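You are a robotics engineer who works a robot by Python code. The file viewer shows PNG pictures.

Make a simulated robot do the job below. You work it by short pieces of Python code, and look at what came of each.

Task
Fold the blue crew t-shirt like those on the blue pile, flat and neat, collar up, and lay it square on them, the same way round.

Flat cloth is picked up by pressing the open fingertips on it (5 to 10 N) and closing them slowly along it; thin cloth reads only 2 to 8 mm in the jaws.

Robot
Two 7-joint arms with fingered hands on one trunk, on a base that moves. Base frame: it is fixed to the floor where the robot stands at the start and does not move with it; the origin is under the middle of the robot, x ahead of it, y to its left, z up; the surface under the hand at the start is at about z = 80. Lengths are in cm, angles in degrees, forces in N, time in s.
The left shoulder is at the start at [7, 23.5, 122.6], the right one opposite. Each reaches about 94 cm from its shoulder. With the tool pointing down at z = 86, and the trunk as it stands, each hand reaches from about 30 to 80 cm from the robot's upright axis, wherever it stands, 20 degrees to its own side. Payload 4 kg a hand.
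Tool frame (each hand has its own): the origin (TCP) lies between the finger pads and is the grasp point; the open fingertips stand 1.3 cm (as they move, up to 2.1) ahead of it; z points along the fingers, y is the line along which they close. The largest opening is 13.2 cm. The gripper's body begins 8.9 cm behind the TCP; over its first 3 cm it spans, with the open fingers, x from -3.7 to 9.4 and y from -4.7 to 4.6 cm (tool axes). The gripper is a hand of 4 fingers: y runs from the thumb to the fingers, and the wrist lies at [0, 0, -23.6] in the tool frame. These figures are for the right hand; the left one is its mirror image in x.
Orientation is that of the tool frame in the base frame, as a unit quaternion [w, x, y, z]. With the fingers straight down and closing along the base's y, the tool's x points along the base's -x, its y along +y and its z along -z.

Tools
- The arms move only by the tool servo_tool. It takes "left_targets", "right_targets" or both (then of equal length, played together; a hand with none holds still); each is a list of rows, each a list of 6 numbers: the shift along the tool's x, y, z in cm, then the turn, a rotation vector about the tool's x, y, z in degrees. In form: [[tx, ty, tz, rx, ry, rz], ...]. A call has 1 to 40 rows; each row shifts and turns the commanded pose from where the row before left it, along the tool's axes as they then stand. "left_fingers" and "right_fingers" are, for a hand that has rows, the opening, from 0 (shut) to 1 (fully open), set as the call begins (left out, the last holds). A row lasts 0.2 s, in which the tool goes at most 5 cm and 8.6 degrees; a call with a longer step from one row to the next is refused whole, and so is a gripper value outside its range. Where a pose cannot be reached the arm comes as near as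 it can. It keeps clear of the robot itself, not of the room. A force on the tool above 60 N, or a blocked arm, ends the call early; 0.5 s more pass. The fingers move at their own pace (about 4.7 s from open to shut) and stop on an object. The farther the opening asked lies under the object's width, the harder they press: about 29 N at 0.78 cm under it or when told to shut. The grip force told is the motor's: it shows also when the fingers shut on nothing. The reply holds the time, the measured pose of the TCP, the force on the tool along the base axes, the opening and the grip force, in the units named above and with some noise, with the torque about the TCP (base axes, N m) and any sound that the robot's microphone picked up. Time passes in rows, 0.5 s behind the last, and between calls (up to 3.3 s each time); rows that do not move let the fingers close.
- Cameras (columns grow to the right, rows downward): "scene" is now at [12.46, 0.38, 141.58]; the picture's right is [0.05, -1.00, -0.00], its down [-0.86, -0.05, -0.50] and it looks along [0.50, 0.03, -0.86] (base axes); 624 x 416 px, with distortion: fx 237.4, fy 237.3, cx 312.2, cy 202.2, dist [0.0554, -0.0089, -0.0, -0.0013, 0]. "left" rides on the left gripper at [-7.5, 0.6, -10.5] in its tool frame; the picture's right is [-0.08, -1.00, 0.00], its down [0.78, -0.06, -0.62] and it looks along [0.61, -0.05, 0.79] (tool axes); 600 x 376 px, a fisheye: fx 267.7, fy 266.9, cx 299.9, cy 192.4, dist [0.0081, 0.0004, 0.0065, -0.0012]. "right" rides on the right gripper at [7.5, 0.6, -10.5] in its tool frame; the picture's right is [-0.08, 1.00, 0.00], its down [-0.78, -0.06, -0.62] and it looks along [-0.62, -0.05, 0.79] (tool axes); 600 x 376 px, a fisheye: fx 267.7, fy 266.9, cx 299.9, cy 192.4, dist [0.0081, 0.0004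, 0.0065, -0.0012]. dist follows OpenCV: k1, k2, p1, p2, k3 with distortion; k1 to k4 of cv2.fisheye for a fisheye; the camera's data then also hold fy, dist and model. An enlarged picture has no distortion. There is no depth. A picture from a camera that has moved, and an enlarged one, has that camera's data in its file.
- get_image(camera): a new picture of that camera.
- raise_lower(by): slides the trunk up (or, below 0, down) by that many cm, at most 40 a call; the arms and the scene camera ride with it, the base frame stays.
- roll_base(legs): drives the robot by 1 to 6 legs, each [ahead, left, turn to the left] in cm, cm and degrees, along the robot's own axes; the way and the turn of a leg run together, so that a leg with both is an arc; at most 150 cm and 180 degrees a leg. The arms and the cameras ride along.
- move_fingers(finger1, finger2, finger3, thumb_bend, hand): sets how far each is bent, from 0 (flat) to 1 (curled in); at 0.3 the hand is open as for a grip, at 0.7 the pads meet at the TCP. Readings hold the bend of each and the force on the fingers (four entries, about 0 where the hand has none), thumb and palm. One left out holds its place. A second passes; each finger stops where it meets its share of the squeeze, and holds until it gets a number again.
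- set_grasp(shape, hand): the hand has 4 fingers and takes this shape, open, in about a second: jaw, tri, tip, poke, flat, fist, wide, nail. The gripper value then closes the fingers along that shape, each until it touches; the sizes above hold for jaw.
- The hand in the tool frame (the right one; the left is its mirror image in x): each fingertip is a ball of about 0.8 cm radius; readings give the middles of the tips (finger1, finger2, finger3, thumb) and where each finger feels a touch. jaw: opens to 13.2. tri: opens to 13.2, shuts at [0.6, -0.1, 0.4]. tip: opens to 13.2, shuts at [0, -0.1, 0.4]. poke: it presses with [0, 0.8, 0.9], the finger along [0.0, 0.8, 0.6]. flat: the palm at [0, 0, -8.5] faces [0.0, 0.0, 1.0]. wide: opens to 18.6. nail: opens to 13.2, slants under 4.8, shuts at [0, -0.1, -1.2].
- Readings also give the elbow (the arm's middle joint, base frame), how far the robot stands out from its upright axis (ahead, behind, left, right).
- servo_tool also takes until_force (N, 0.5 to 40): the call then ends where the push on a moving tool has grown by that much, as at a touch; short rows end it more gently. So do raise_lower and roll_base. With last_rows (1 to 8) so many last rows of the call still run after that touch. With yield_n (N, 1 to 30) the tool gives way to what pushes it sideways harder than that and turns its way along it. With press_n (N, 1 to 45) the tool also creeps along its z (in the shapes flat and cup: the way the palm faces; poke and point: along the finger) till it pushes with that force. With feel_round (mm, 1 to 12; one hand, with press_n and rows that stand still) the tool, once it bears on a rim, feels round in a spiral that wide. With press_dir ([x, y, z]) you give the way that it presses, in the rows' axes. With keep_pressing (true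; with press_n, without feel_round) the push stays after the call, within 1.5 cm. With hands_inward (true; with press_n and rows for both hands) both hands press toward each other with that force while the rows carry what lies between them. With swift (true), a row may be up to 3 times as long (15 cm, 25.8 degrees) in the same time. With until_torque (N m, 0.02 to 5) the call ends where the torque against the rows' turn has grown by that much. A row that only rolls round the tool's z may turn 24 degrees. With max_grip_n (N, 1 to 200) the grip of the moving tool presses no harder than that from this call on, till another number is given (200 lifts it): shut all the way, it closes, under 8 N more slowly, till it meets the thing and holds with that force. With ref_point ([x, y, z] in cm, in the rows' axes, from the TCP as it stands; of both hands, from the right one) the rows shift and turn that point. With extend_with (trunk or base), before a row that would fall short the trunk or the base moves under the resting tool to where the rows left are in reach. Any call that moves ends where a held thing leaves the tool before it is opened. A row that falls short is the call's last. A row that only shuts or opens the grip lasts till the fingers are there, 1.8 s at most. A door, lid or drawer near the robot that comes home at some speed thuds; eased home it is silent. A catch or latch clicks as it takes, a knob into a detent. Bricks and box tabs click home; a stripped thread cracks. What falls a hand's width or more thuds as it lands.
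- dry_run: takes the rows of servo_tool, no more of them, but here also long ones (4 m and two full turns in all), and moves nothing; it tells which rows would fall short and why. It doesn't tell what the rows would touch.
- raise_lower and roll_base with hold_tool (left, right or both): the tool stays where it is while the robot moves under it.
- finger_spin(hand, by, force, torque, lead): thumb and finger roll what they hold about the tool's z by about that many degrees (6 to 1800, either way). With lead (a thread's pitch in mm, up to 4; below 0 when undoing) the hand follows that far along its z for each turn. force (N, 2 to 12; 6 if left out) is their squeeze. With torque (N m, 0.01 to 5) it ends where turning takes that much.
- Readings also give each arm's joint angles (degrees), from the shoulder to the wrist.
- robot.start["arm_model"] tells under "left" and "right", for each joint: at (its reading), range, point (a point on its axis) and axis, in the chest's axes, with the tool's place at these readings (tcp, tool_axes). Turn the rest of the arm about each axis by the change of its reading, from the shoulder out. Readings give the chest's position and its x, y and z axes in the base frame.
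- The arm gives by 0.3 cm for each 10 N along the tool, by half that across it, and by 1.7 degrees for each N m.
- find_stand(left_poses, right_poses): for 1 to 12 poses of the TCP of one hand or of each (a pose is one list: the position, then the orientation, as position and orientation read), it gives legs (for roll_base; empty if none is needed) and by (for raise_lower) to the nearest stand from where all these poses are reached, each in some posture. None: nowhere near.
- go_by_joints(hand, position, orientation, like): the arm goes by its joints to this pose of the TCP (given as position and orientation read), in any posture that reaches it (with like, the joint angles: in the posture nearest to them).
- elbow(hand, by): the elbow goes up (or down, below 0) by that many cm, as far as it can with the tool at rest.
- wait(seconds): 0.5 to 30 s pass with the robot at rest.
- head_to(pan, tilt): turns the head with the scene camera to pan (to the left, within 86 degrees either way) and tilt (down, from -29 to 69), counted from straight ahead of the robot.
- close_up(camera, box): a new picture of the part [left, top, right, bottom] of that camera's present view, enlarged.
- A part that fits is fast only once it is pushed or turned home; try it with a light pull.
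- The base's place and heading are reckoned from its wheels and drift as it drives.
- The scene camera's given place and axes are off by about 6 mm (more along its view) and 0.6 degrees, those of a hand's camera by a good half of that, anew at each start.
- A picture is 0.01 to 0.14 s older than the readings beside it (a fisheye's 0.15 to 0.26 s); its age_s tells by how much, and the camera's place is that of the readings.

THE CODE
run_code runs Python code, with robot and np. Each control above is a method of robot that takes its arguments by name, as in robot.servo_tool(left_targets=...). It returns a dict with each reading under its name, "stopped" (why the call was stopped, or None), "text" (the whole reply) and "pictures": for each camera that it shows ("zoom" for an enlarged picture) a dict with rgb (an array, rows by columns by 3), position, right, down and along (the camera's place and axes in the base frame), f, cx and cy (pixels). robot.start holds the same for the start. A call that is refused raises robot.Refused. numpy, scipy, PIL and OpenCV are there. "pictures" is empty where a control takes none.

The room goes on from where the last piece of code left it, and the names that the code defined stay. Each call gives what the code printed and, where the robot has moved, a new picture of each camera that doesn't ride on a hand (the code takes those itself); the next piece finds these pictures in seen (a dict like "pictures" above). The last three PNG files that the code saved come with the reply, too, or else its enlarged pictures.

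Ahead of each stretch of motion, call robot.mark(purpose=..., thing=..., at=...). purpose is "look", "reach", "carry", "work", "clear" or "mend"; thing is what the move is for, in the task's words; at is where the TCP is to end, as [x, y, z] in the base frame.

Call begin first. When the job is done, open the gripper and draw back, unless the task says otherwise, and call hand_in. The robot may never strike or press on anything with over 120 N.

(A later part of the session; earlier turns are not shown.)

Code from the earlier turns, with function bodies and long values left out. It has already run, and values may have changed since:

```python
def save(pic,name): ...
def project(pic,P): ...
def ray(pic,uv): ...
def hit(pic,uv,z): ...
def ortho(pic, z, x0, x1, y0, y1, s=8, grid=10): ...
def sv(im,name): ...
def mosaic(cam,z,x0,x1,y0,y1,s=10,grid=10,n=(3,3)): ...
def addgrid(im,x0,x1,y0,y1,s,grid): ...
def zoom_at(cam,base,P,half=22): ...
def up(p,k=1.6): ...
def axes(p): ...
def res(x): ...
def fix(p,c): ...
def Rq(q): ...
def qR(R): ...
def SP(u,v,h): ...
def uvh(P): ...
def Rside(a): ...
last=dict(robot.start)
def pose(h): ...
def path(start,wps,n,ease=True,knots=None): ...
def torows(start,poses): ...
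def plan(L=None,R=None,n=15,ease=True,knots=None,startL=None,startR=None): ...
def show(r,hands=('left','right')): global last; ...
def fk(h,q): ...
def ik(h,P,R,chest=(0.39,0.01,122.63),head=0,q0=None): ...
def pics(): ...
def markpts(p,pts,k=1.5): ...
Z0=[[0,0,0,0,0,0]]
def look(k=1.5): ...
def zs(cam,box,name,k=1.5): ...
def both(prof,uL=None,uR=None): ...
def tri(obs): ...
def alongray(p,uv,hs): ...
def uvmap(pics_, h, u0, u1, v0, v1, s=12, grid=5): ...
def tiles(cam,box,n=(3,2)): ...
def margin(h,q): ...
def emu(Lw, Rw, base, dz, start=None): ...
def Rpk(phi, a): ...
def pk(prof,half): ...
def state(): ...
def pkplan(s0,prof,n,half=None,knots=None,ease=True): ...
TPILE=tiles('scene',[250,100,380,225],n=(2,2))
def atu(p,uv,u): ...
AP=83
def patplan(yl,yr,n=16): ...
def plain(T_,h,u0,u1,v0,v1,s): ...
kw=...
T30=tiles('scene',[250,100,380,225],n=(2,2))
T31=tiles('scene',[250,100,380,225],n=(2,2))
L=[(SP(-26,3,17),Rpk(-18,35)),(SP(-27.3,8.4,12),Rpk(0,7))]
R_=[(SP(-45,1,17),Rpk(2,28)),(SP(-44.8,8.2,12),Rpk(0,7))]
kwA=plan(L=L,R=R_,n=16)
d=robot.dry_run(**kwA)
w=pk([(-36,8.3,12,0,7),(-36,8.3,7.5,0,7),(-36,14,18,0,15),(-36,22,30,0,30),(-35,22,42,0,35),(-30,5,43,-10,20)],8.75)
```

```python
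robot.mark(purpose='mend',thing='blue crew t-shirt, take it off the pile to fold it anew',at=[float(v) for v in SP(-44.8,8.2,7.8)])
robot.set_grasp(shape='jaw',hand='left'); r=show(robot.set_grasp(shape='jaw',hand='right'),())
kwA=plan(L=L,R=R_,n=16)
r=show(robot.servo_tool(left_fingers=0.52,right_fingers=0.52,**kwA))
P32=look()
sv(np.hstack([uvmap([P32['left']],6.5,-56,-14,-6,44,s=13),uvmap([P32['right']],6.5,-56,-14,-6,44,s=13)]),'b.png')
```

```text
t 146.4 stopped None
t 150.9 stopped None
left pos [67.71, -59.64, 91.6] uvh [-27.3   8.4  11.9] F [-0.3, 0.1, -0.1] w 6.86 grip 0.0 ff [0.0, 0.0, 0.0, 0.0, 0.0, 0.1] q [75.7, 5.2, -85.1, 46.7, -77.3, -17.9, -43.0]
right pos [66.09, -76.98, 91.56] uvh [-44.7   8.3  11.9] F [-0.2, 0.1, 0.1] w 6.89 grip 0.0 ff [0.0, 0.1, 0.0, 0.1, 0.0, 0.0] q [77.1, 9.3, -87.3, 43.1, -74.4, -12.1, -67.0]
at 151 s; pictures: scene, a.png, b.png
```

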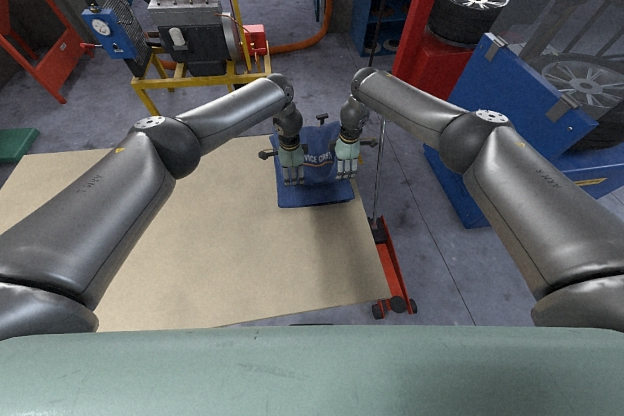

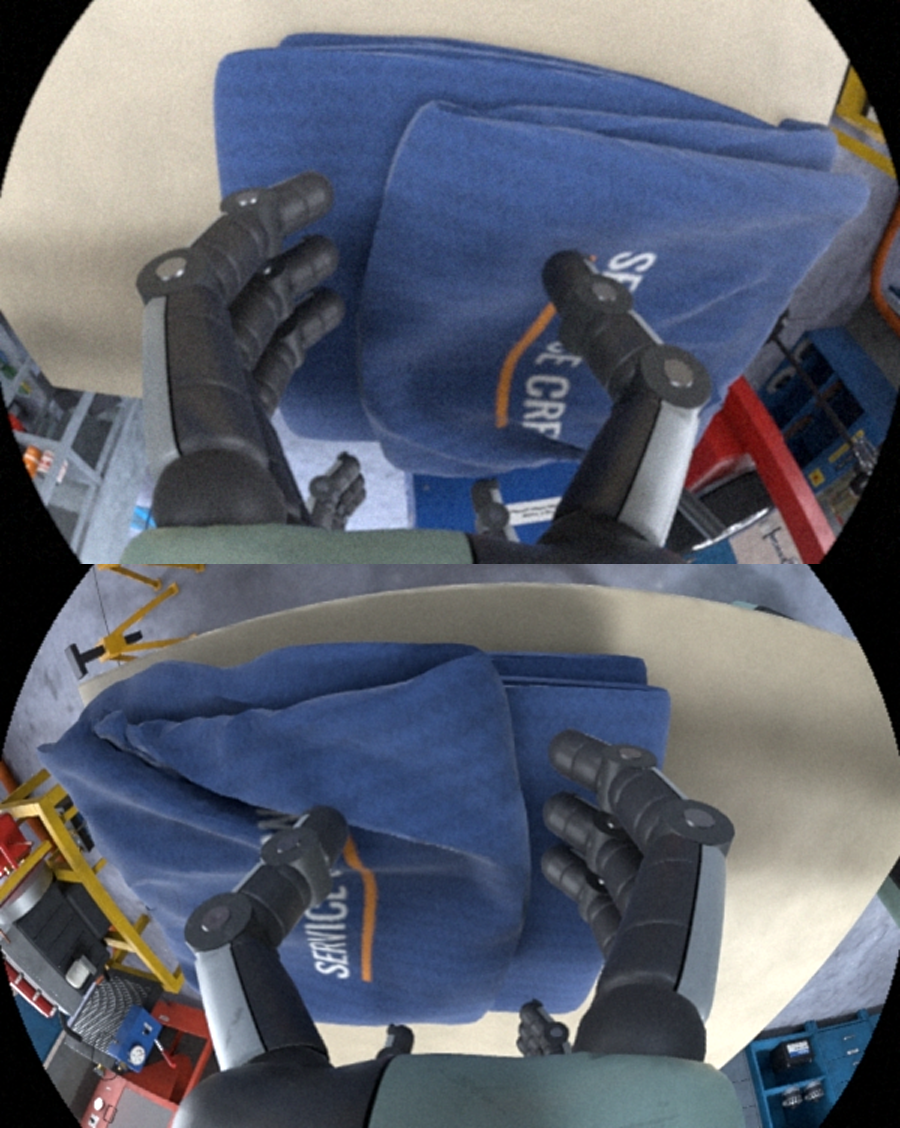

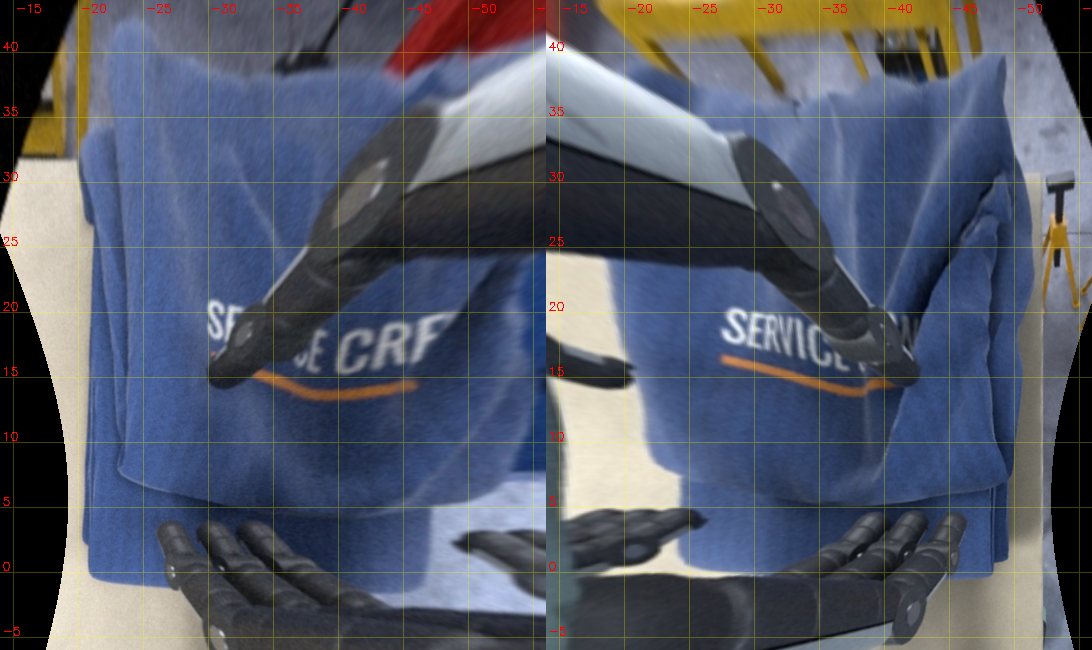

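```python
kw=plan(L=[(SP(-27.5,8.4,8.2),Rpk(0,7))],R=[(SP(-44.8,8.4,8.2),Rpk(0,7))],n=4)
r=show(robot.servo_tool(**kw),())
r=show(robot.servo_tool(left_targets=Z0*5,right_targets=Z0*5,press_n=6))
if r['left_ft_force'][2]>3 and r['right_ft_force'][2]>3:
    r=show(robot.servo_tool(left_targets=Z0*14,right_targets=Z0*14,left_fingers=0,right_fingers=0,press_n=6))
    c,phi,half=state()
    kw=pkplan((*c,phi,7),[(c[0],c[1]+0.5,c[2]+2,0,7),(c[0],c[1]+3,c[2]+6,0,10)],6,half=half+0.1)
    r=show(robot.servo_tool(**kw))
P33=look(); zs('scene',[245,105,385,225],'c.png',1.8);
```

```text
t 152.6 stopped None
t 154.1 stopped None
left pos [67.77, -59.87, 87.81] uvh [-27.5   8.4   8.1] F [-0.2, 0.0, 3.6] w 6.86 grip 0.0 ff [0.1, 0.0, 2.3, 0.0, 0.0, 0.0] q [73.2, 1.7, -87.5, 38.8, -72.6, -16.7, -47.5]
right pos [66.19, -77.06, 87.46] uvh [-44.8   8.4   7.8] F [-0.2, -0.5, 3.2] w 6.86 grip 0.0 ff [1.4, 0.0, 0.0, 0.0, 0.0, 0.1] q [74.1, 5.7, -89.8, 34.9, -69.5, -10.4, -71.5]
t 160.5 stopped None
left pos [68.04, -59.94, 87.89] uvh [-27.6   8.7   8.2] F [2.7, -1.4, 6.6] w 1.43 grip 29.2 ff [0.1, 0.0, 0.1, 0.0, 0.0, 0.0] q [73.2, 1.9, -87.6, 39.4, -72.2, -17.3, -47.3]
right pos [66.4, -77.06, 87.49] uvh [-44.8   8.6   7.8] F [2.5, 0.3, 6.7] w 1.24 grip 28.9 ff [0.1, 0.1, 0.1, 0.1, 0.1, 0.1] q [74.0, 6.4, -89.6, 36.1, -68.9, -10.8, -71.3]
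t 162.4 stopped None
left pos [70.85, -60.09, 93.41] uvh [-27.5  11.5  13.7] F [-0.2, -0.8, -0.2] w 1.24 grip 29.2 ff [0.0, 0.1, 0.1, 0.0, 0.0, 0.1] q [78.4, 1.8, -86.3, 38.2, -75.6, -16.2, -48.0]
right pos [69.32, -77.54, 93.35] uvh [-45.   11.6  13.6] F [0.0, 0.5, -0.3] w 1.19 grip 28.7 ff [0.0, 0.0, 0.1, 0.0, 0.0, 0.0] q [79.5, 4.7, -88.6, 32.8, -72.2, -9.2, -71.7]
at 163 s; pictures: scene, a.png, c.png
```

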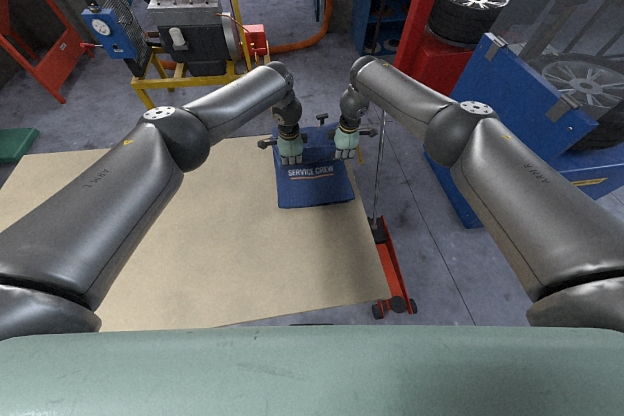

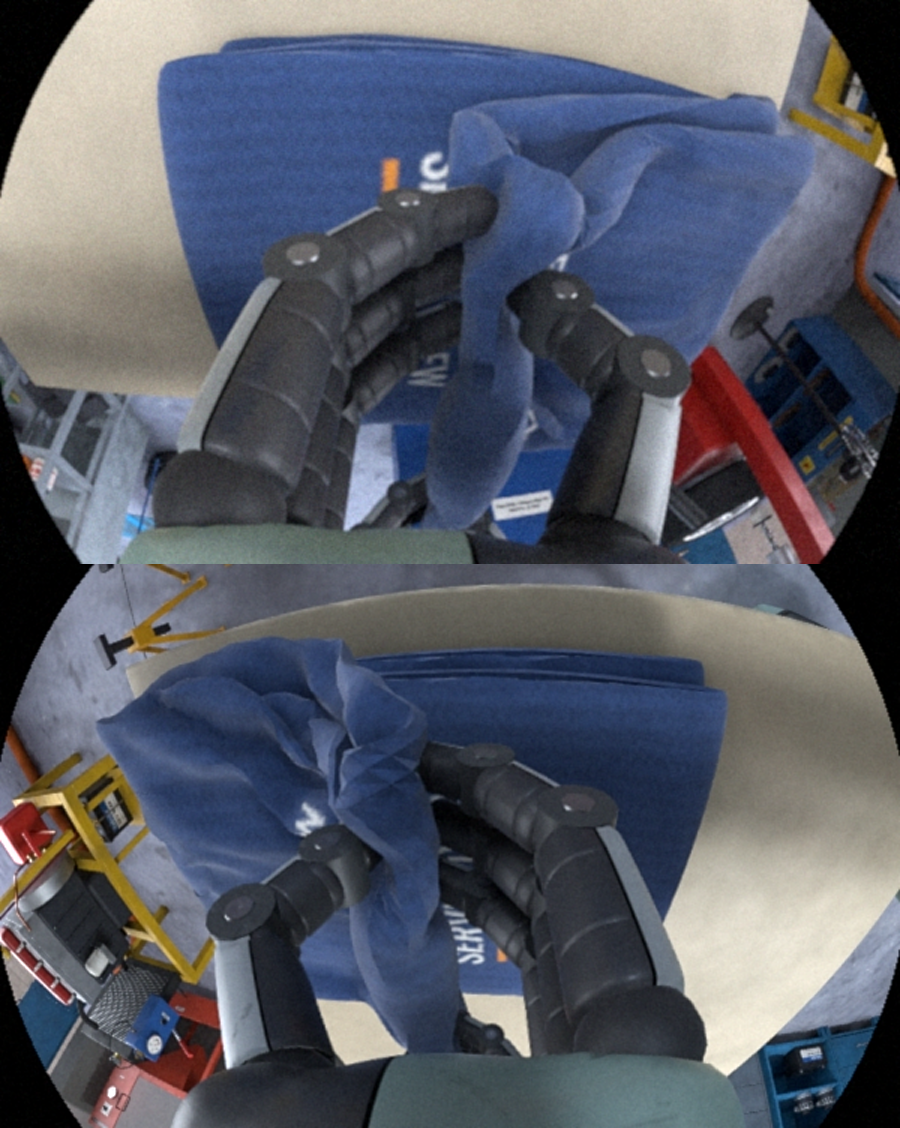

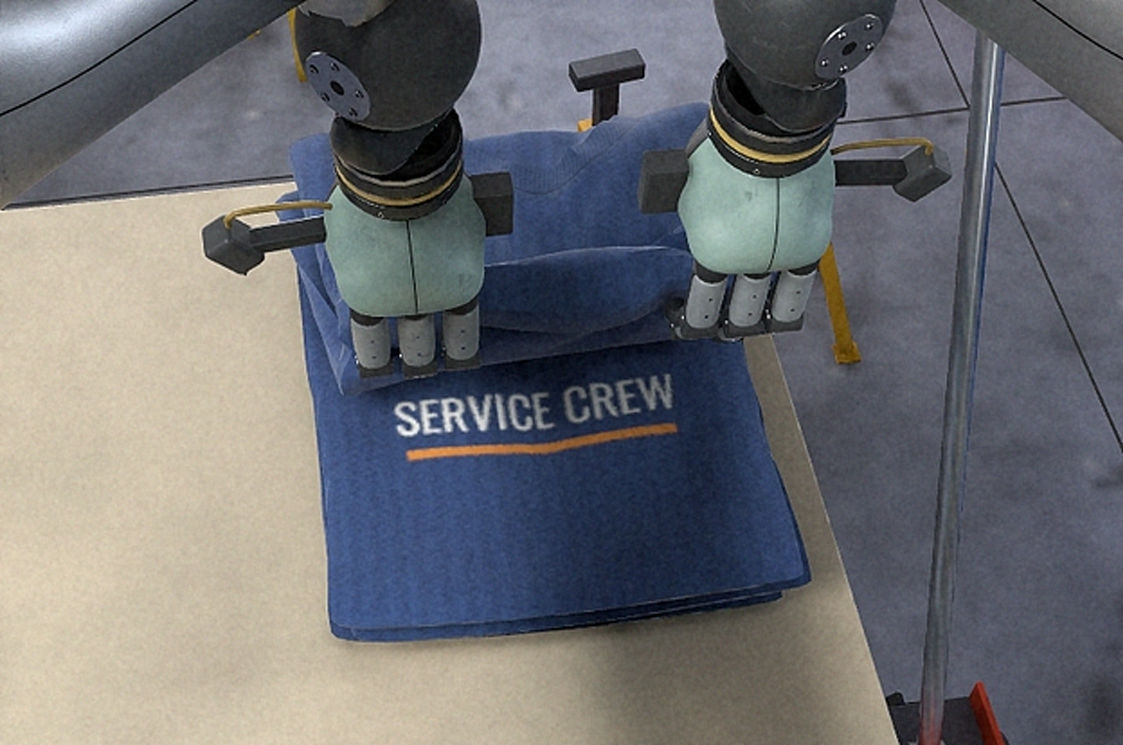

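```python
c,phi,half=state(); HALF=half
kw=pkplan((*c,phi,10),[(c[0],19,23,0,26),(c[0],25,33,0,38),(c[0],24,41,0,38),(-34,12,43,-4,26),(-31,-2,42,-9,12)],28,half=half)
d=robot.dry_run(**kw); print(d['text'][:300])
if 'short' not in d['text']:
    r=show(robot.servo_tool(**kw))
    zs('scene',[200,40,440,260],'b.png',1.6)
    r=show(robot.roll_base(legs=[[-2.9,50.5,8.4]])); print(r['robot x, y, heading'],np.round(uvh([*r['robot x, y, heading'][:2],0]),1),state())
P34=look(); zs('scene',[200,40,440,260],'c.png',1.6);
```

```text
every row is in reach
left fingertips at the last pose, as now bent (base frame): [[60.5, -51.7, 121.7], [59.5, -53.9, 121.4], [59.2, -56.2, 121.6], [61.7, -54.4, 122.0]]
right fingertips at the last pose, as now bent (base frame): [[54.8, -73.3, 121.6], [55.0, -70.9, 121.2], [56.0, -68.8, 121.6], [
t 171.1 stopped None
left pos [59.1, -53.74, 121.58] uvh [-22.2  -0.7  41.9] F [0.0, -0.7, -1.1] w 1.13 grip 28.8 ff [0.0, 0.0, 0.0, 0.0, 0.0, 0.0] q [128.5, 21.9, -113.4, 100.5, -72.5, 21.2, -13.7]
right pos [54.83, -70.9, 121.76] uvh [-39.7  -3.4  42.1] F [0.0, 0.3, -0.8] w 1.03 grip 29.1 ff [0.0, 0.0, 0.0, 0.1, 0.0, 0.1] q [126.6, 19.9, -110.4, 98.7, -75.1, 20.8, -11.8]
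t 175.3 stopped None
left pos [64.75, 4.92, 121.62] uvh [36.7 -0.4 41.9] F [-0.4, -0.3, -1.1] w 1.13 grip 29.2 ff [0.0, 0.0, 0.0, 0.0, 0.0, 0.0] q [128.5, 21.9, -113.4, 100.4, -72.6, 21.4, -14.0]
right pos [63.05, -12.69, 121.76] uvh [19.  -0.5 42.1] F [0.0, 0.4, -0.7] w 1.03 grip 29.1 ff [0.0, 0.1, 0.1, 0.0, 0.0, 0.1] q [126.6, 19.9, -110.3, 98.7, -75.1, 20.8, -11.7]
[7.36, 0.37, -4.9] [ 27.  -57.2 -79.7] (array([27.88632134, -0.4793822 , 41.99      ]), np.float64(-0.31402233673721613), np.float64(8.846209640292274))
at 176 s; pictures: scene, b.png, a.png, c.png
```

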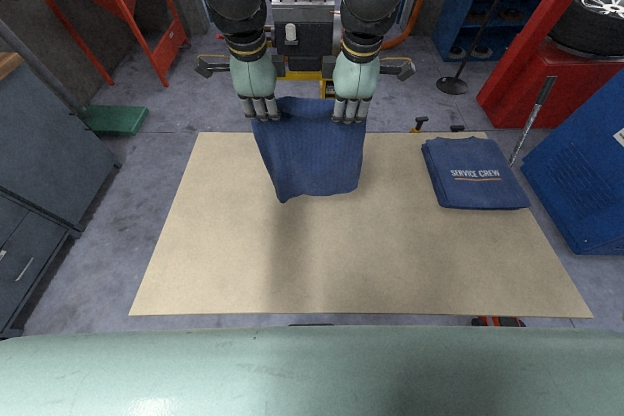

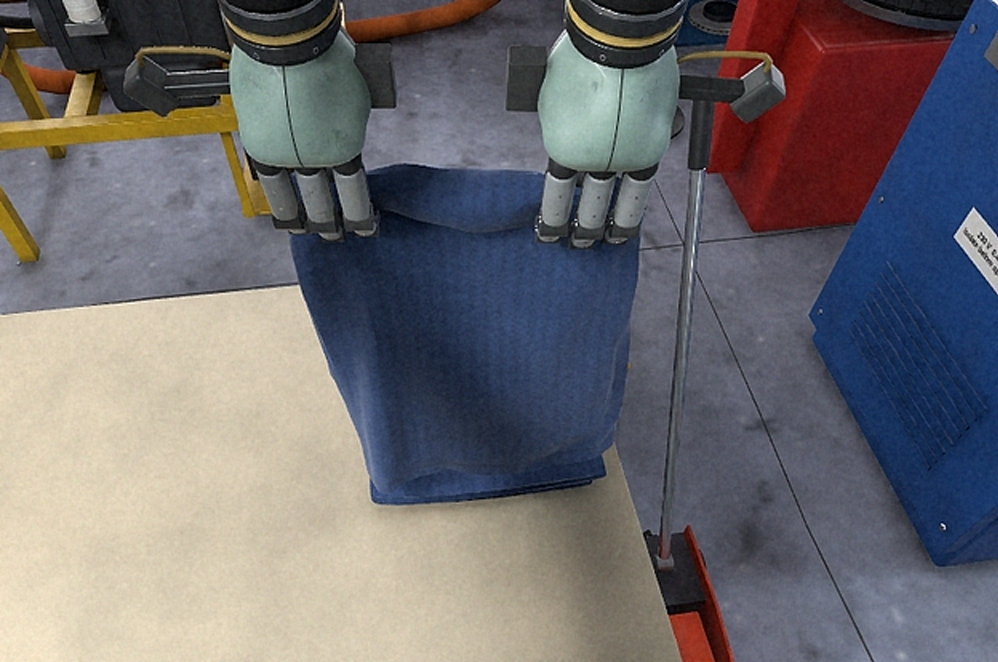

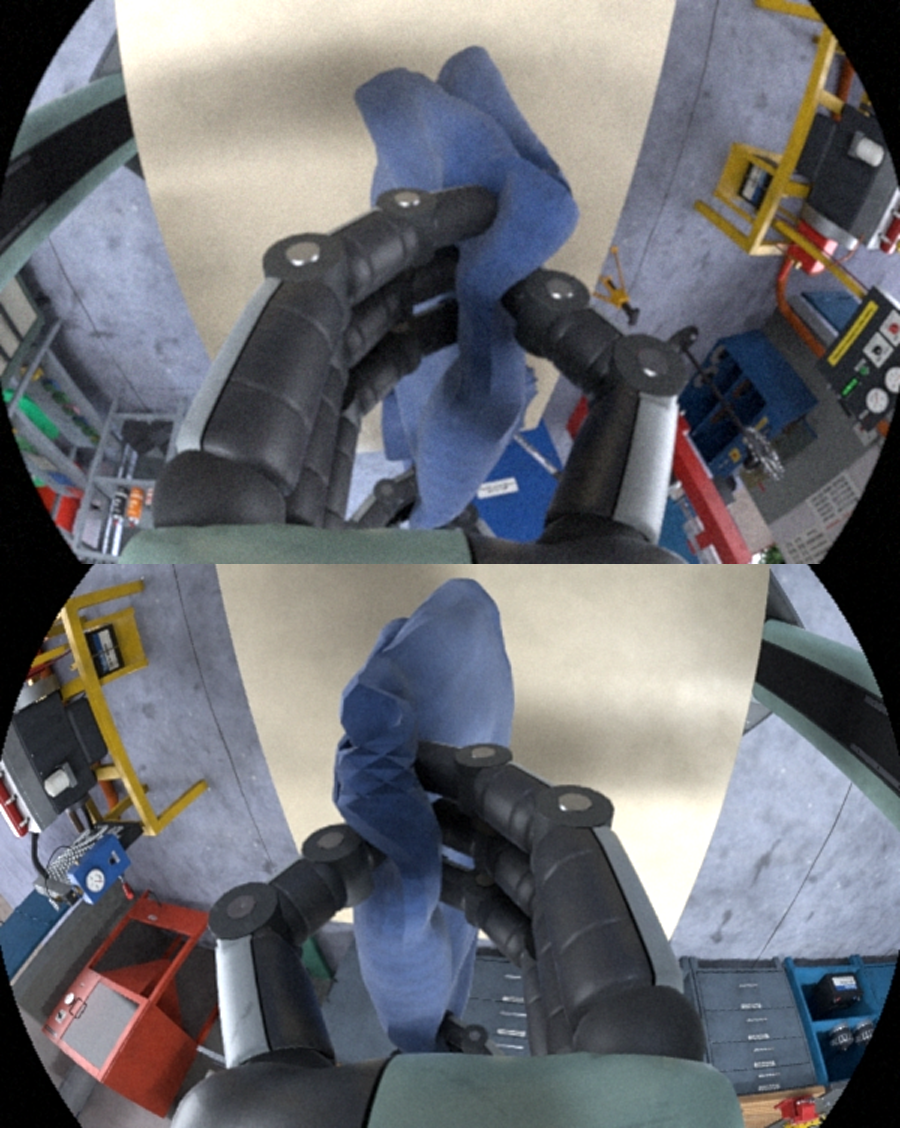

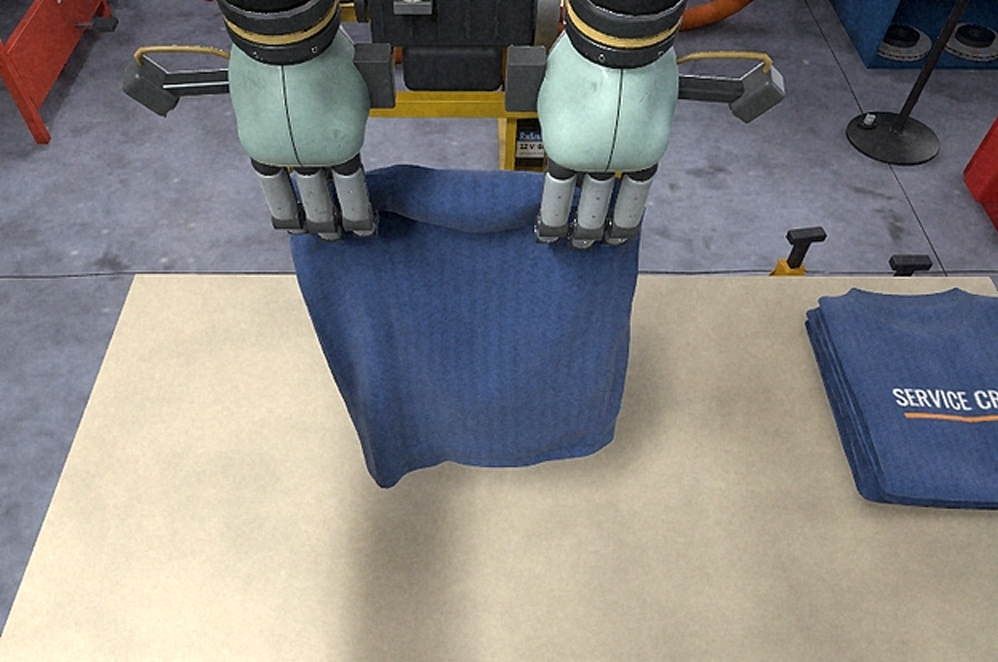

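```python
zsn=robot.close_up(camera='scene',box=[200,40,440,260])['pictures']['zoom']
print('hemL',[np.round(x,1) if i else np.round(uvh(x),1) for i,x in enumerate(tri([(zsn,np.array([385,486])/1.6),(P34['left'],np.array([357,95])/1.5)]))])
print('hemR',[np.round(x,1) if i else np.round(uvh(x),1) for i,x in enumerate(tri([(zsn,np.array([612,441])/1.6),(P34['right'],np.array([480,583-564])/1.5)]))])
c,phi,half=state()
kwB=pkplan((*c,phi,12),[(33,-5,42,-35,6),(41,-9,40,-75,0),(43,-10,36.5,-90,0)],20,half=half)
print(robot.dry_run(**kwB)['text'][:300])
w=pk([(33,-5,42,-35,6),(41,-9,40,-75,0),(43,-10,36.5,-90,0),(40,-10,31,-90,0),(30,-10,22,-90,0),(18,-10,11,-90,-5),(7,-10,3.5,-90,-10),(2,-10,5,-90,-5)],half)
for dz in (0,-6,-13): print(dz,emu(w['L'],w['R'],(0,0,0),dz))
zs('left',[220,15,400,150],'a.png'); zs('right',[210,0,360,130],'b.png');
```

```text
hemL [array([36.4, -3.1, 11.3]), array([0.1, 0.1])]
hemR [array([11.8,  2.3, 11.8]), array([0.3, 0.3])]
every row is in reach
left fingertips at the last pose, as now bent (base frame): [[66.8, 10.1, 116.1], [64.6, 10.9, 115.8], [62.3, 10.7, 115.9], [64.4, 8.6, 116.0]]
right fingertips at the last pose, as now bent (base frame): [[44.7, 12.4, 115.8], [47.1, 12.7, 115.6], [49.3, 11.9, 115.9], [46.8, 10
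0 left hand would fall short: row 7, 8 (row 7: joint 2 at its end (1 is at the shoulder); short by 12.0 cm and 4.0 degrees
-6 left hand would fall short: row 7, 8 (row 7: joint 2, 5 at its end (1 is at the shoulder); short by 10.9 cm and 4.0 degr
-13 left hand would fall short: row 7, 8 (row 7: joint 2, 5 at its end (1 is at the shoulder); short by 10.1 cm and 4.0 degr
at 177 s; pictures: scene, a.png, b.png
```

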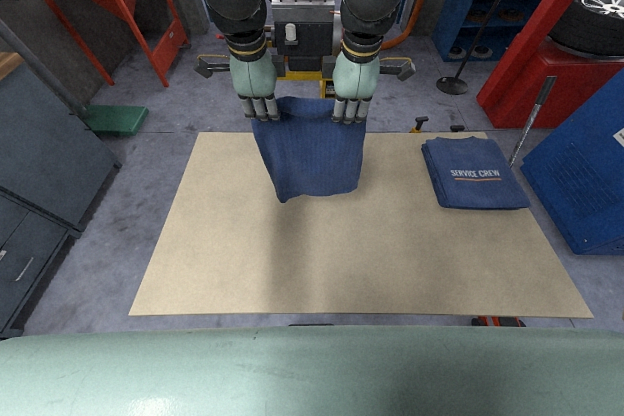

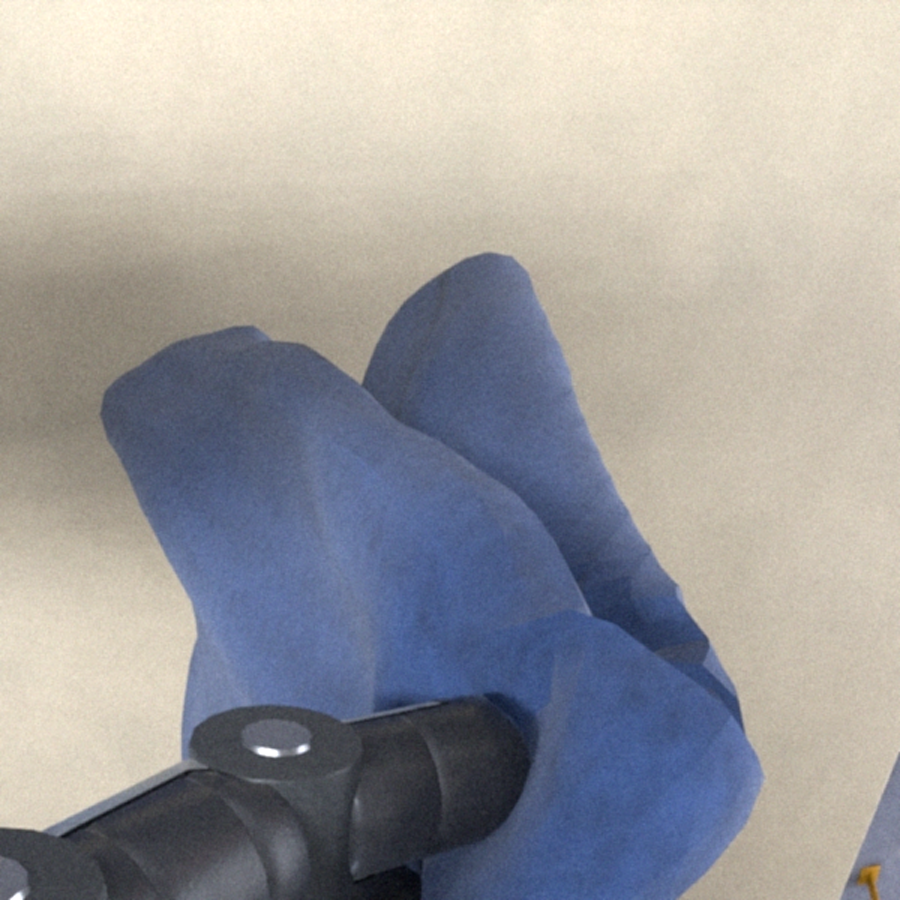

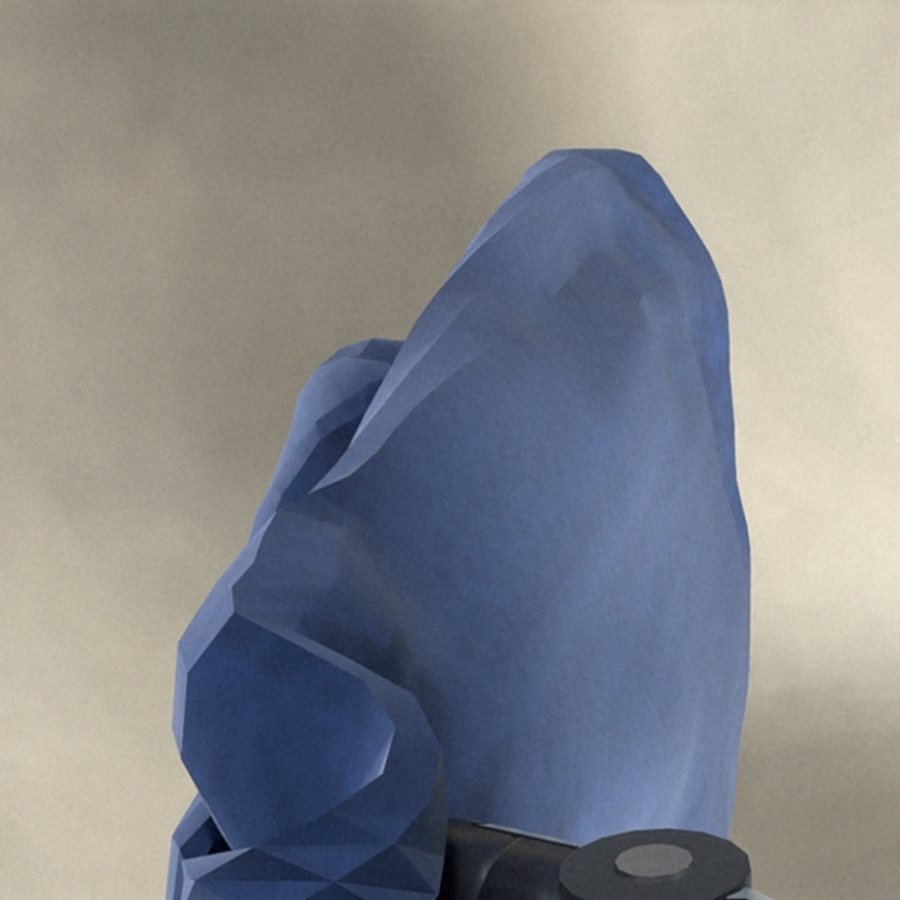

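```python
c,phi,half=state()
prof=[(23,-14,39,0,5),(20,-22,33.5,0,0),(20,-19,29.5,0,0),(20,-10,20.5,0,-2),(20,0,10.5,0,-5),(20,8,3.6,0,-6)]
kwB=pkplan((*c,phi,12),prof,34,half=half)
d=robot.dry_run(**kwB); print(d['text'][:400])
w=pk(prof+[(20,12,5,0,0)],half)
for dz in (0,-6,-10): print(dz,emu(w['L'],w['R'],(0,0,0),dz))
```

```text
left hand would fall short: row 32, 33, 34 (row 32: joint 3 at its end (1 is at the shoulder); short by 1.1 cm and 0.0 degrees; another posture of the arm reaches the last pose; with extend_with the robot looks for a place from which the rows are in reach)
left fingertips at the last pose, as now bent (base frame): [[73.5, -1.6, 83.1], [72.7, -3.8, 82.9], [72.9, -6.1, 83.0], [75.0, -4.0, 82.9]]
ri
0 left hand would fall short: row 6, 7 (row 6: joint 3 at its end (1 is at the shoulder); short by 3.0 cm and 0.0 degrees;
-6 left hand would fall short: row 6, 7 (row 6: joint 3 at its end (1 is at the shoulder); short by 1.0 cm and 0.0 degrees;
-10 left hand would fall short: row 7 (row 7: joint 3 at its end (1 is at the shoulder); short by 3.3 cm and 4.0 degrees; an
at 177 s; pictures: scene
```

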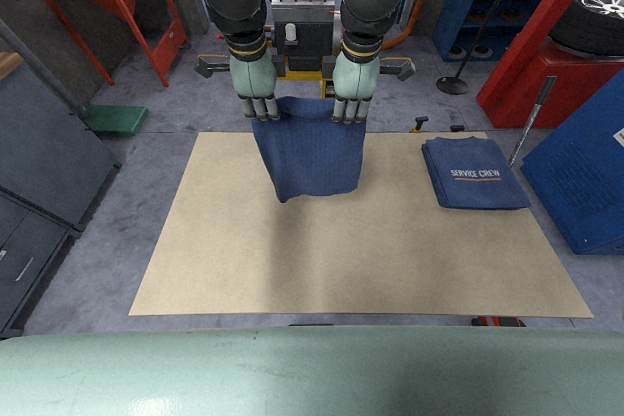

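```python
prof=[(25,-15,39,0,6),(23,-24,33.5,0,2),(23,-21,29.5,0,0),(23,-12,20.5,0,0),(23,-2,10.5,0,0),(23,6,3.6,0,1)]
kwB=pkplan((*c,phi,12),prof,34,half=half)
d=robot.dry_run(**kwB); print(d['text'][:300])
if 'short' not in d['text']:
    robot.mark(purpose='mend',thing='blue crew t-shirt, lay it on the table to open it',at=[float(v) for v in SP(14,6,3.6)])
    r=show(robot.servo_tool(**kwB))
    c,phi,half=state()
    kw=pkplan((*c,phi,1),[(23,6.2,3.9,0,2),(23,7.5,5,0,6),(23,6,12,0,8)],12,half=half,knots=np.array([0,4,7,12])/12,ease=False)
    d=robot.dry_run(**kw); print(d['text'][:200])
    if 'short' not in d['text']: r=show(robot.servo_tool(left_fingers=0.45,right_fingers=0.45,**kw))
P35=look(); zs('scene',[230,160,420,310],'c.png',1.8);
```

```text
every row is in reach
left fingertips at the last pose, as now bent (base frame): [[71.8, 1.6, 83.2], [71.0, -0.7, 82.9], [71.2, -3.0, 83.0], [73.3, -0.9, 83.1]]
right fingertips at the last pose, as now bent (base frame): [[69.5, -20.6, 83.0], [69.2, -18.3, 82.8], [70.0, -16.1, 83.1], [71.7, -18.5,
t 184.4 stopped None
left pos [70.76, -0.7, 83.32] uvh [31.7  6.1  3.6] F [-1.1, -0.4, 1.0] w 1.11 grip 28.9 ff [0.1, 0.0, 0.0, 0.0, 0.0, 0.0] q [81.5, -4.0, -128.5, 44.7, -54.9, 18.0, -32.5]
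right pos [69.1, -18.31, 83.3] uvh [14.   6.   3.6] F [-0.6, 0.6, 2.3] w 1.03 grip 28.9 ff [0.0, 0.0, 0.0, 0.1, 0.0, 0.0] q [82.6, 8.8, -124.3, 54.8, -55.3, 12.1, -37.2]
every row is in reach
left fingertips at the last pose, as now bent (base frame): [[71.8, 1.7, 91.6], [71.0, -0.5, 91.3], [71.1, -2.8, 91.4], [73.3, -0.7, 91.8]]
right fingertips at the last pose, as 
t 188.1 stopped None
left pos [70.77, -0.52, 91.66] uvh [31.9  6.1 12. ] F [-0.2, 0.1, -0.5] w 5.94 grip 0.0 ff [0.0, 0.1, 0.1, 0.0, 0.0, 0.1] q [91.4, 6.3, -119.6, 68.3, -59.3, 4.2, -25.4]
right pos [69.19, -18.0, 91.68] uvh [14.3  6.1 12. ] F [0.1, 0.0, 0.3] w 5.99 grip 0.0 ff [0.1, 0.1, 0.0, 0.1, 0.0, 0.1] q [92.1, 17.1, -119.4, 75.1, -58.7, 2.0, -29.7]
at 188 s; pictures: scene, a.png, c.png
```

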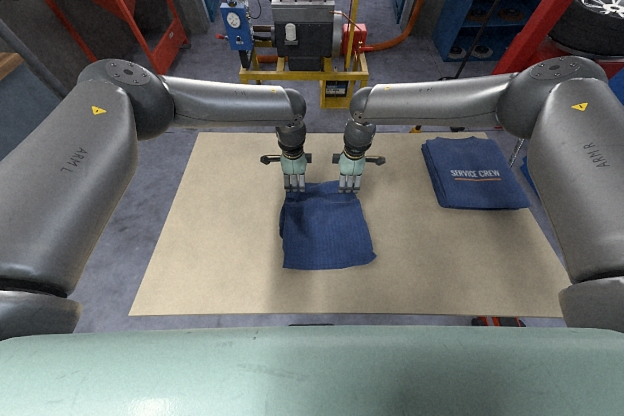

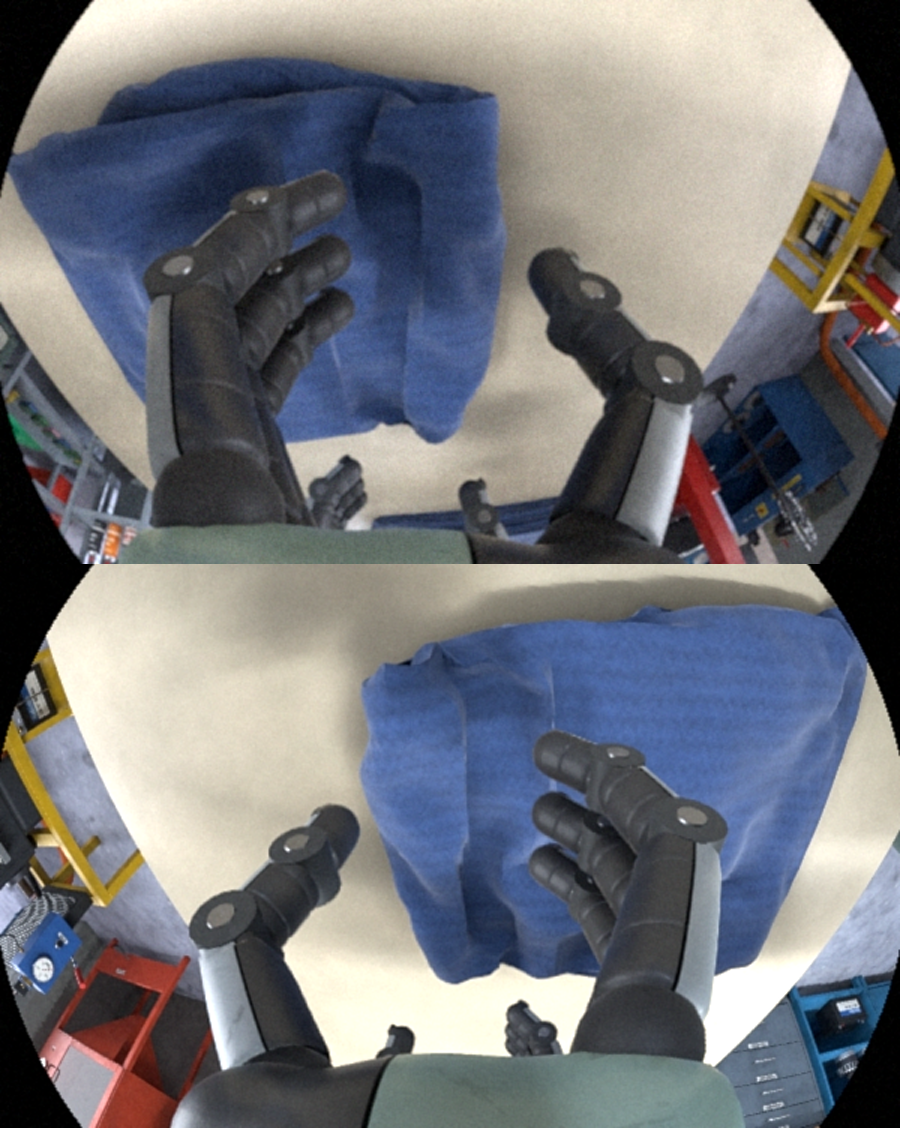

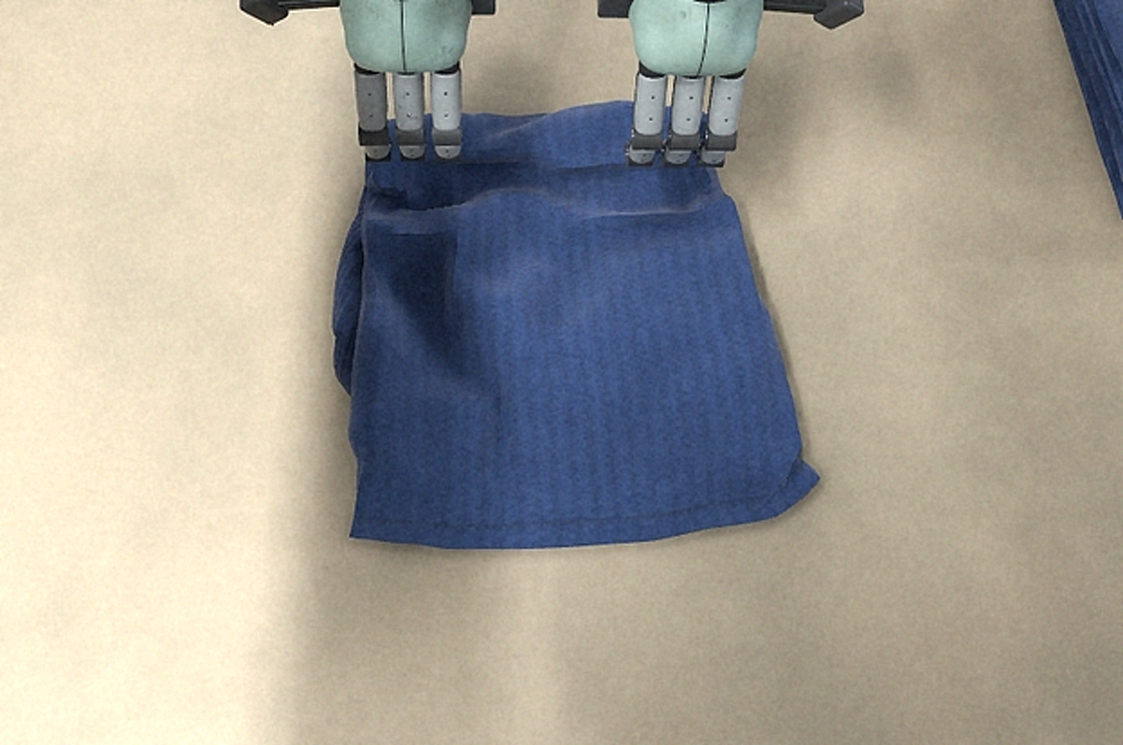

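```python
P=look()
```

```text
at 188 s; pictures: a.png
```

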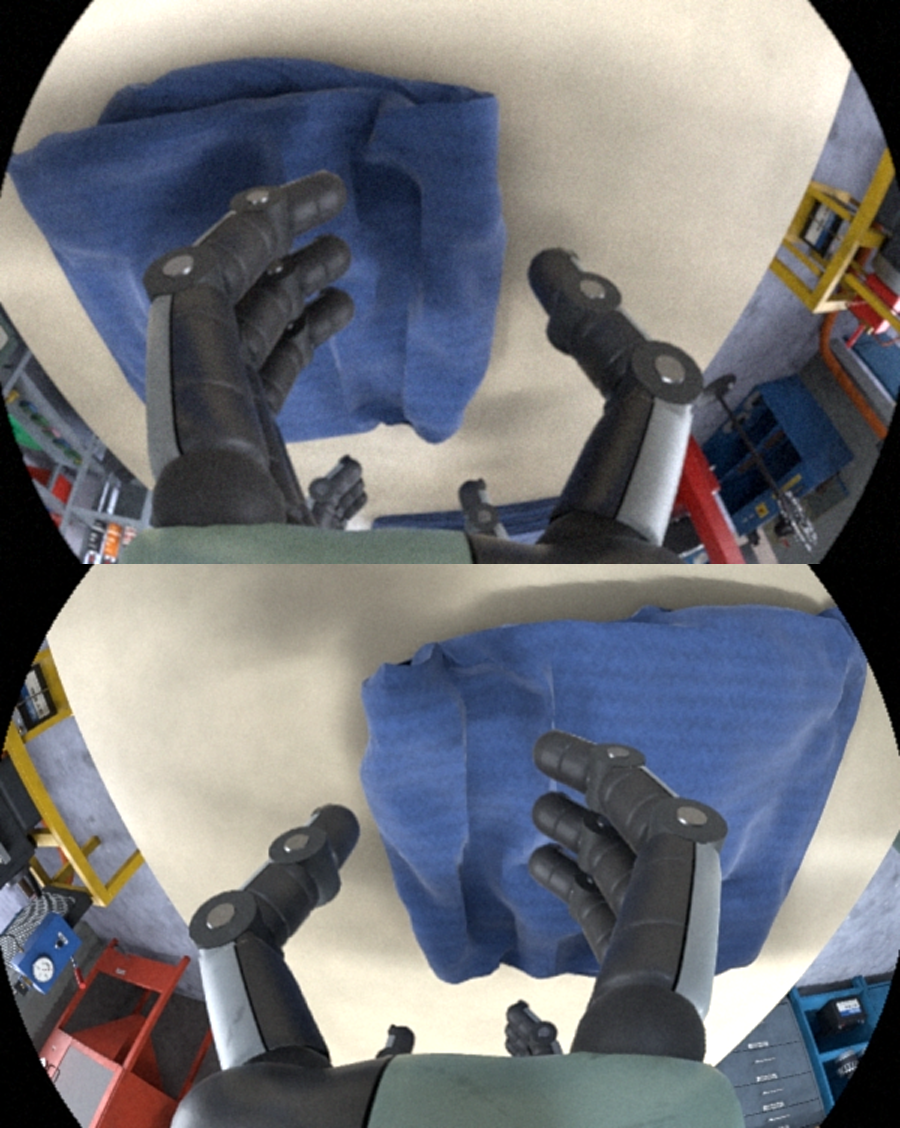

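```python
sc=robot.get_image(camera='scene')['pictures']['scene']
sv(up(sc,1.8),'a.png')
T=tiles('scene',[240,120,420,300],(2,2))
sv(uvmap(T,2,-10,50,-34,20,14),'b.png')
TL=tiles('left',[0,20,380,310],(2,2))
sv(uvmap(TL,2,-10,50,-34,20,14),'c.png')
print({k:last[k] for k in last if 'chest' in k or 'robot' in k})
```

```text
{'robot x, y, heading': [7.36, 0.37, -4.9], 'chest position': [7.99, -0.12, 135.63], 'chest axes': [[0.9964, -0.0851, -0.0046], [0.0851, 0.9964, 0.0003], [0.0046, -0.0006, 1.0]]}
at 188 s; pictures: a.png, b.png, c.png
```

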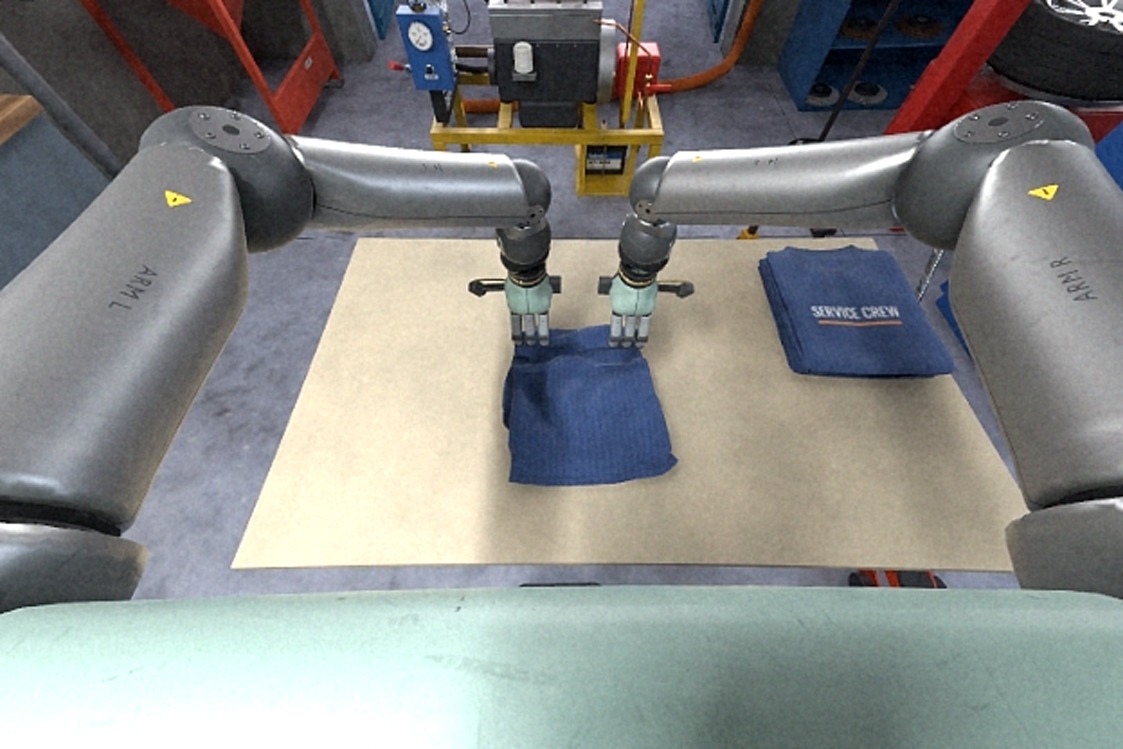

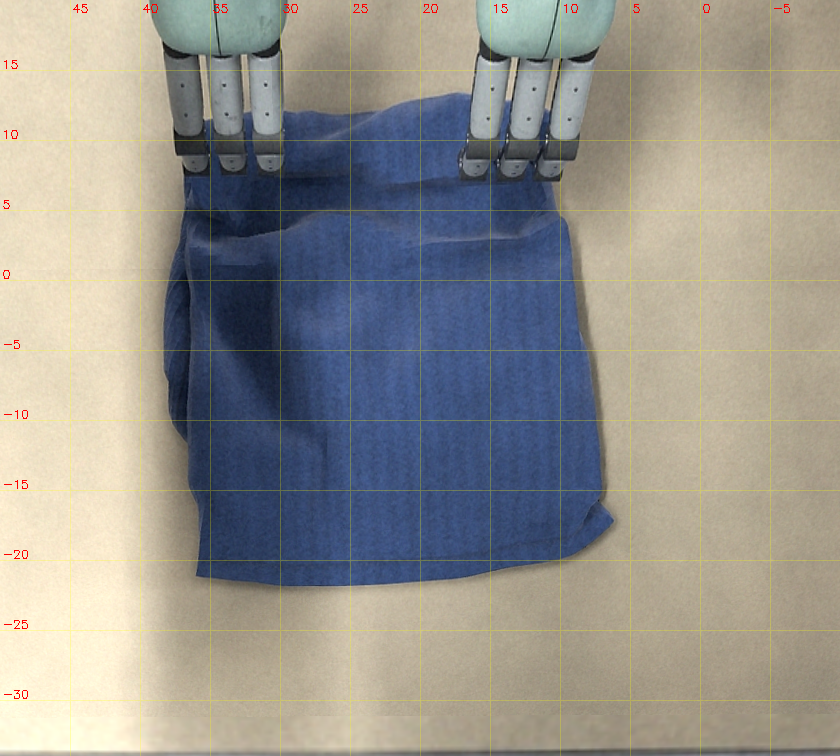

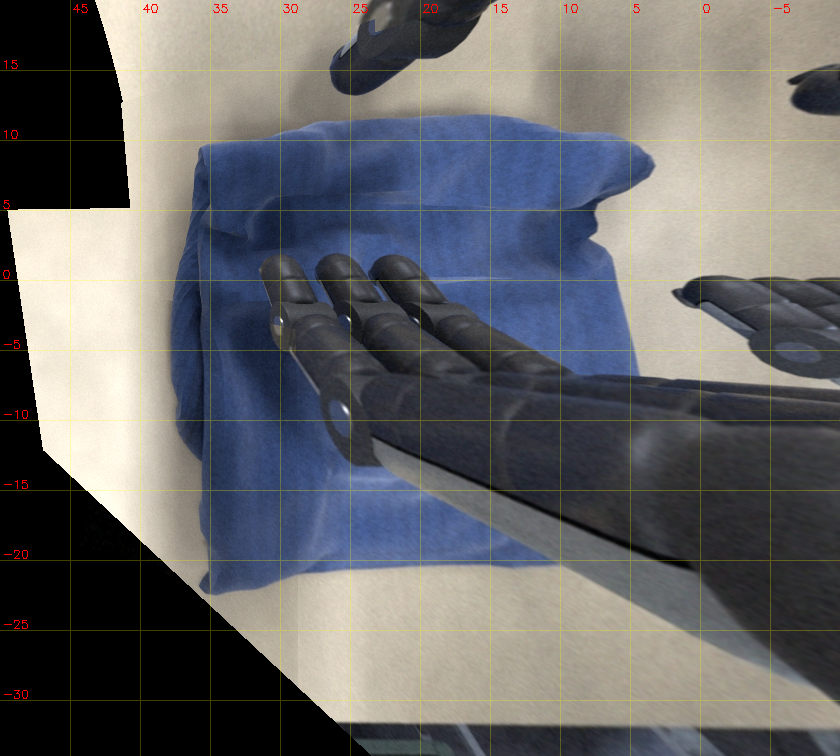

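```python
zl=robot.close_up(camera='left',box=[0,30,180,150])['pictures']['zoom']
zc=robot.close_up(camera='scene',box=[265,215,340,280])['pictures']['zoom']
sv(up(zl,1.5),'a.png'); sv(up(zc,1.5),'b.png')
print(zl['rgb'].shape,zc['rgb'].shape)
am=robot.start['arm_model']
for h in ('left','right'):
    print(h,[j['range'] for j in am[h]['joints']] if 'joints' in am[h] else am[h])
    print(last[h+'_joint angles'])
```

```text
(600, 600, 3) (414, 624, 3)
left {'at': [135.64, 40.2, -121.89, 124.25, -71.08, 27.75, -101.53], 'range': [[-66.0, 170.0], [-23.0, 147.0], [-147.0, 147.0], [2.0, 144.0], [-84.0, 84.0], [-115.0, 115.0], [-172.0, 172.0]], 'point': [[6.61, 16.21, 0.05], [6.61, 23.54, 0.05], [12.16, 30.26, 5.76], [27.49, 43.92, 19.16], [39.44, 19.25, 12.56], [43.03, 19.96, 5.62], [43.04, 19.97, 0.12]], 'axis': [[0.0, -1.0, -0.0001], [-0.7172, -0.0001, 0.6969], [-0.5323, -0.6454, -0.5479], [0.3713, 0.4036, -0.8362], [-0.8681, -0.1685, -0.4668], [-0.1912, 0.9816, 0.0012], [-0.0011, -0.0014, 1.0]], 'slides': [False, False, False, False, False, False, False], 'tcp': [43.06, 20.0, -18.01], 'tool_axes': [[-1.0, 0.0089, -0.001], [0.0089, 1.0, 0.0014], [0.0011, 0.0014, -1.0]]}
[91.4, 6.3, -119.6, 68.3, -59.3, 4.2, -25.4]
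right {'at': [137.85, 35.96, -122.83, 120.38, -69.71, 30.76, 78.96], 'range': [[-66.0, 170.0], [-23.0, 147.0], [-147.0, 147.0], [2.0, 144.0], [-84.0, 84.0], [-115.0, 115.0], [-172.0, 172.0]], 'point': [[6.61, -16.24, 0.05], [6.61, -23.56, 0.05], [12.25, -29.68, 6.32], [27.71, -41.83, 20.97], [40.39, -17.58, 14.18], [44.4, -18.4, 7.49], [44.46, -18.44, 1.99]], 'axis': [[0.0, -1.0, -0.0001], [0.7436, 0.0001, -0.6687], [0.5413, -0.5872, 0.6018], [-0.412, 0.4388, 0.7986], [0.8376, -0.1627, 0.5215], [0.1936, 0.9811, -0.0049], [0.0105, -0.0071, -0.9999]], 'slides': [False, False, False, False, False, False, False], 'tcp': [44.65, -18.57, -16.15], 'tool_axes': [[-0.9999, 0.002, -0.0105], [0.0021, 1.0, -0.0071], [0.0105, -0.0071, -0.9999]]}
[92.1, 17.1, -119.4, 75.1, -58.7, 2.0, -29.7]
at 188 s; pictures: a.png, b.png
```

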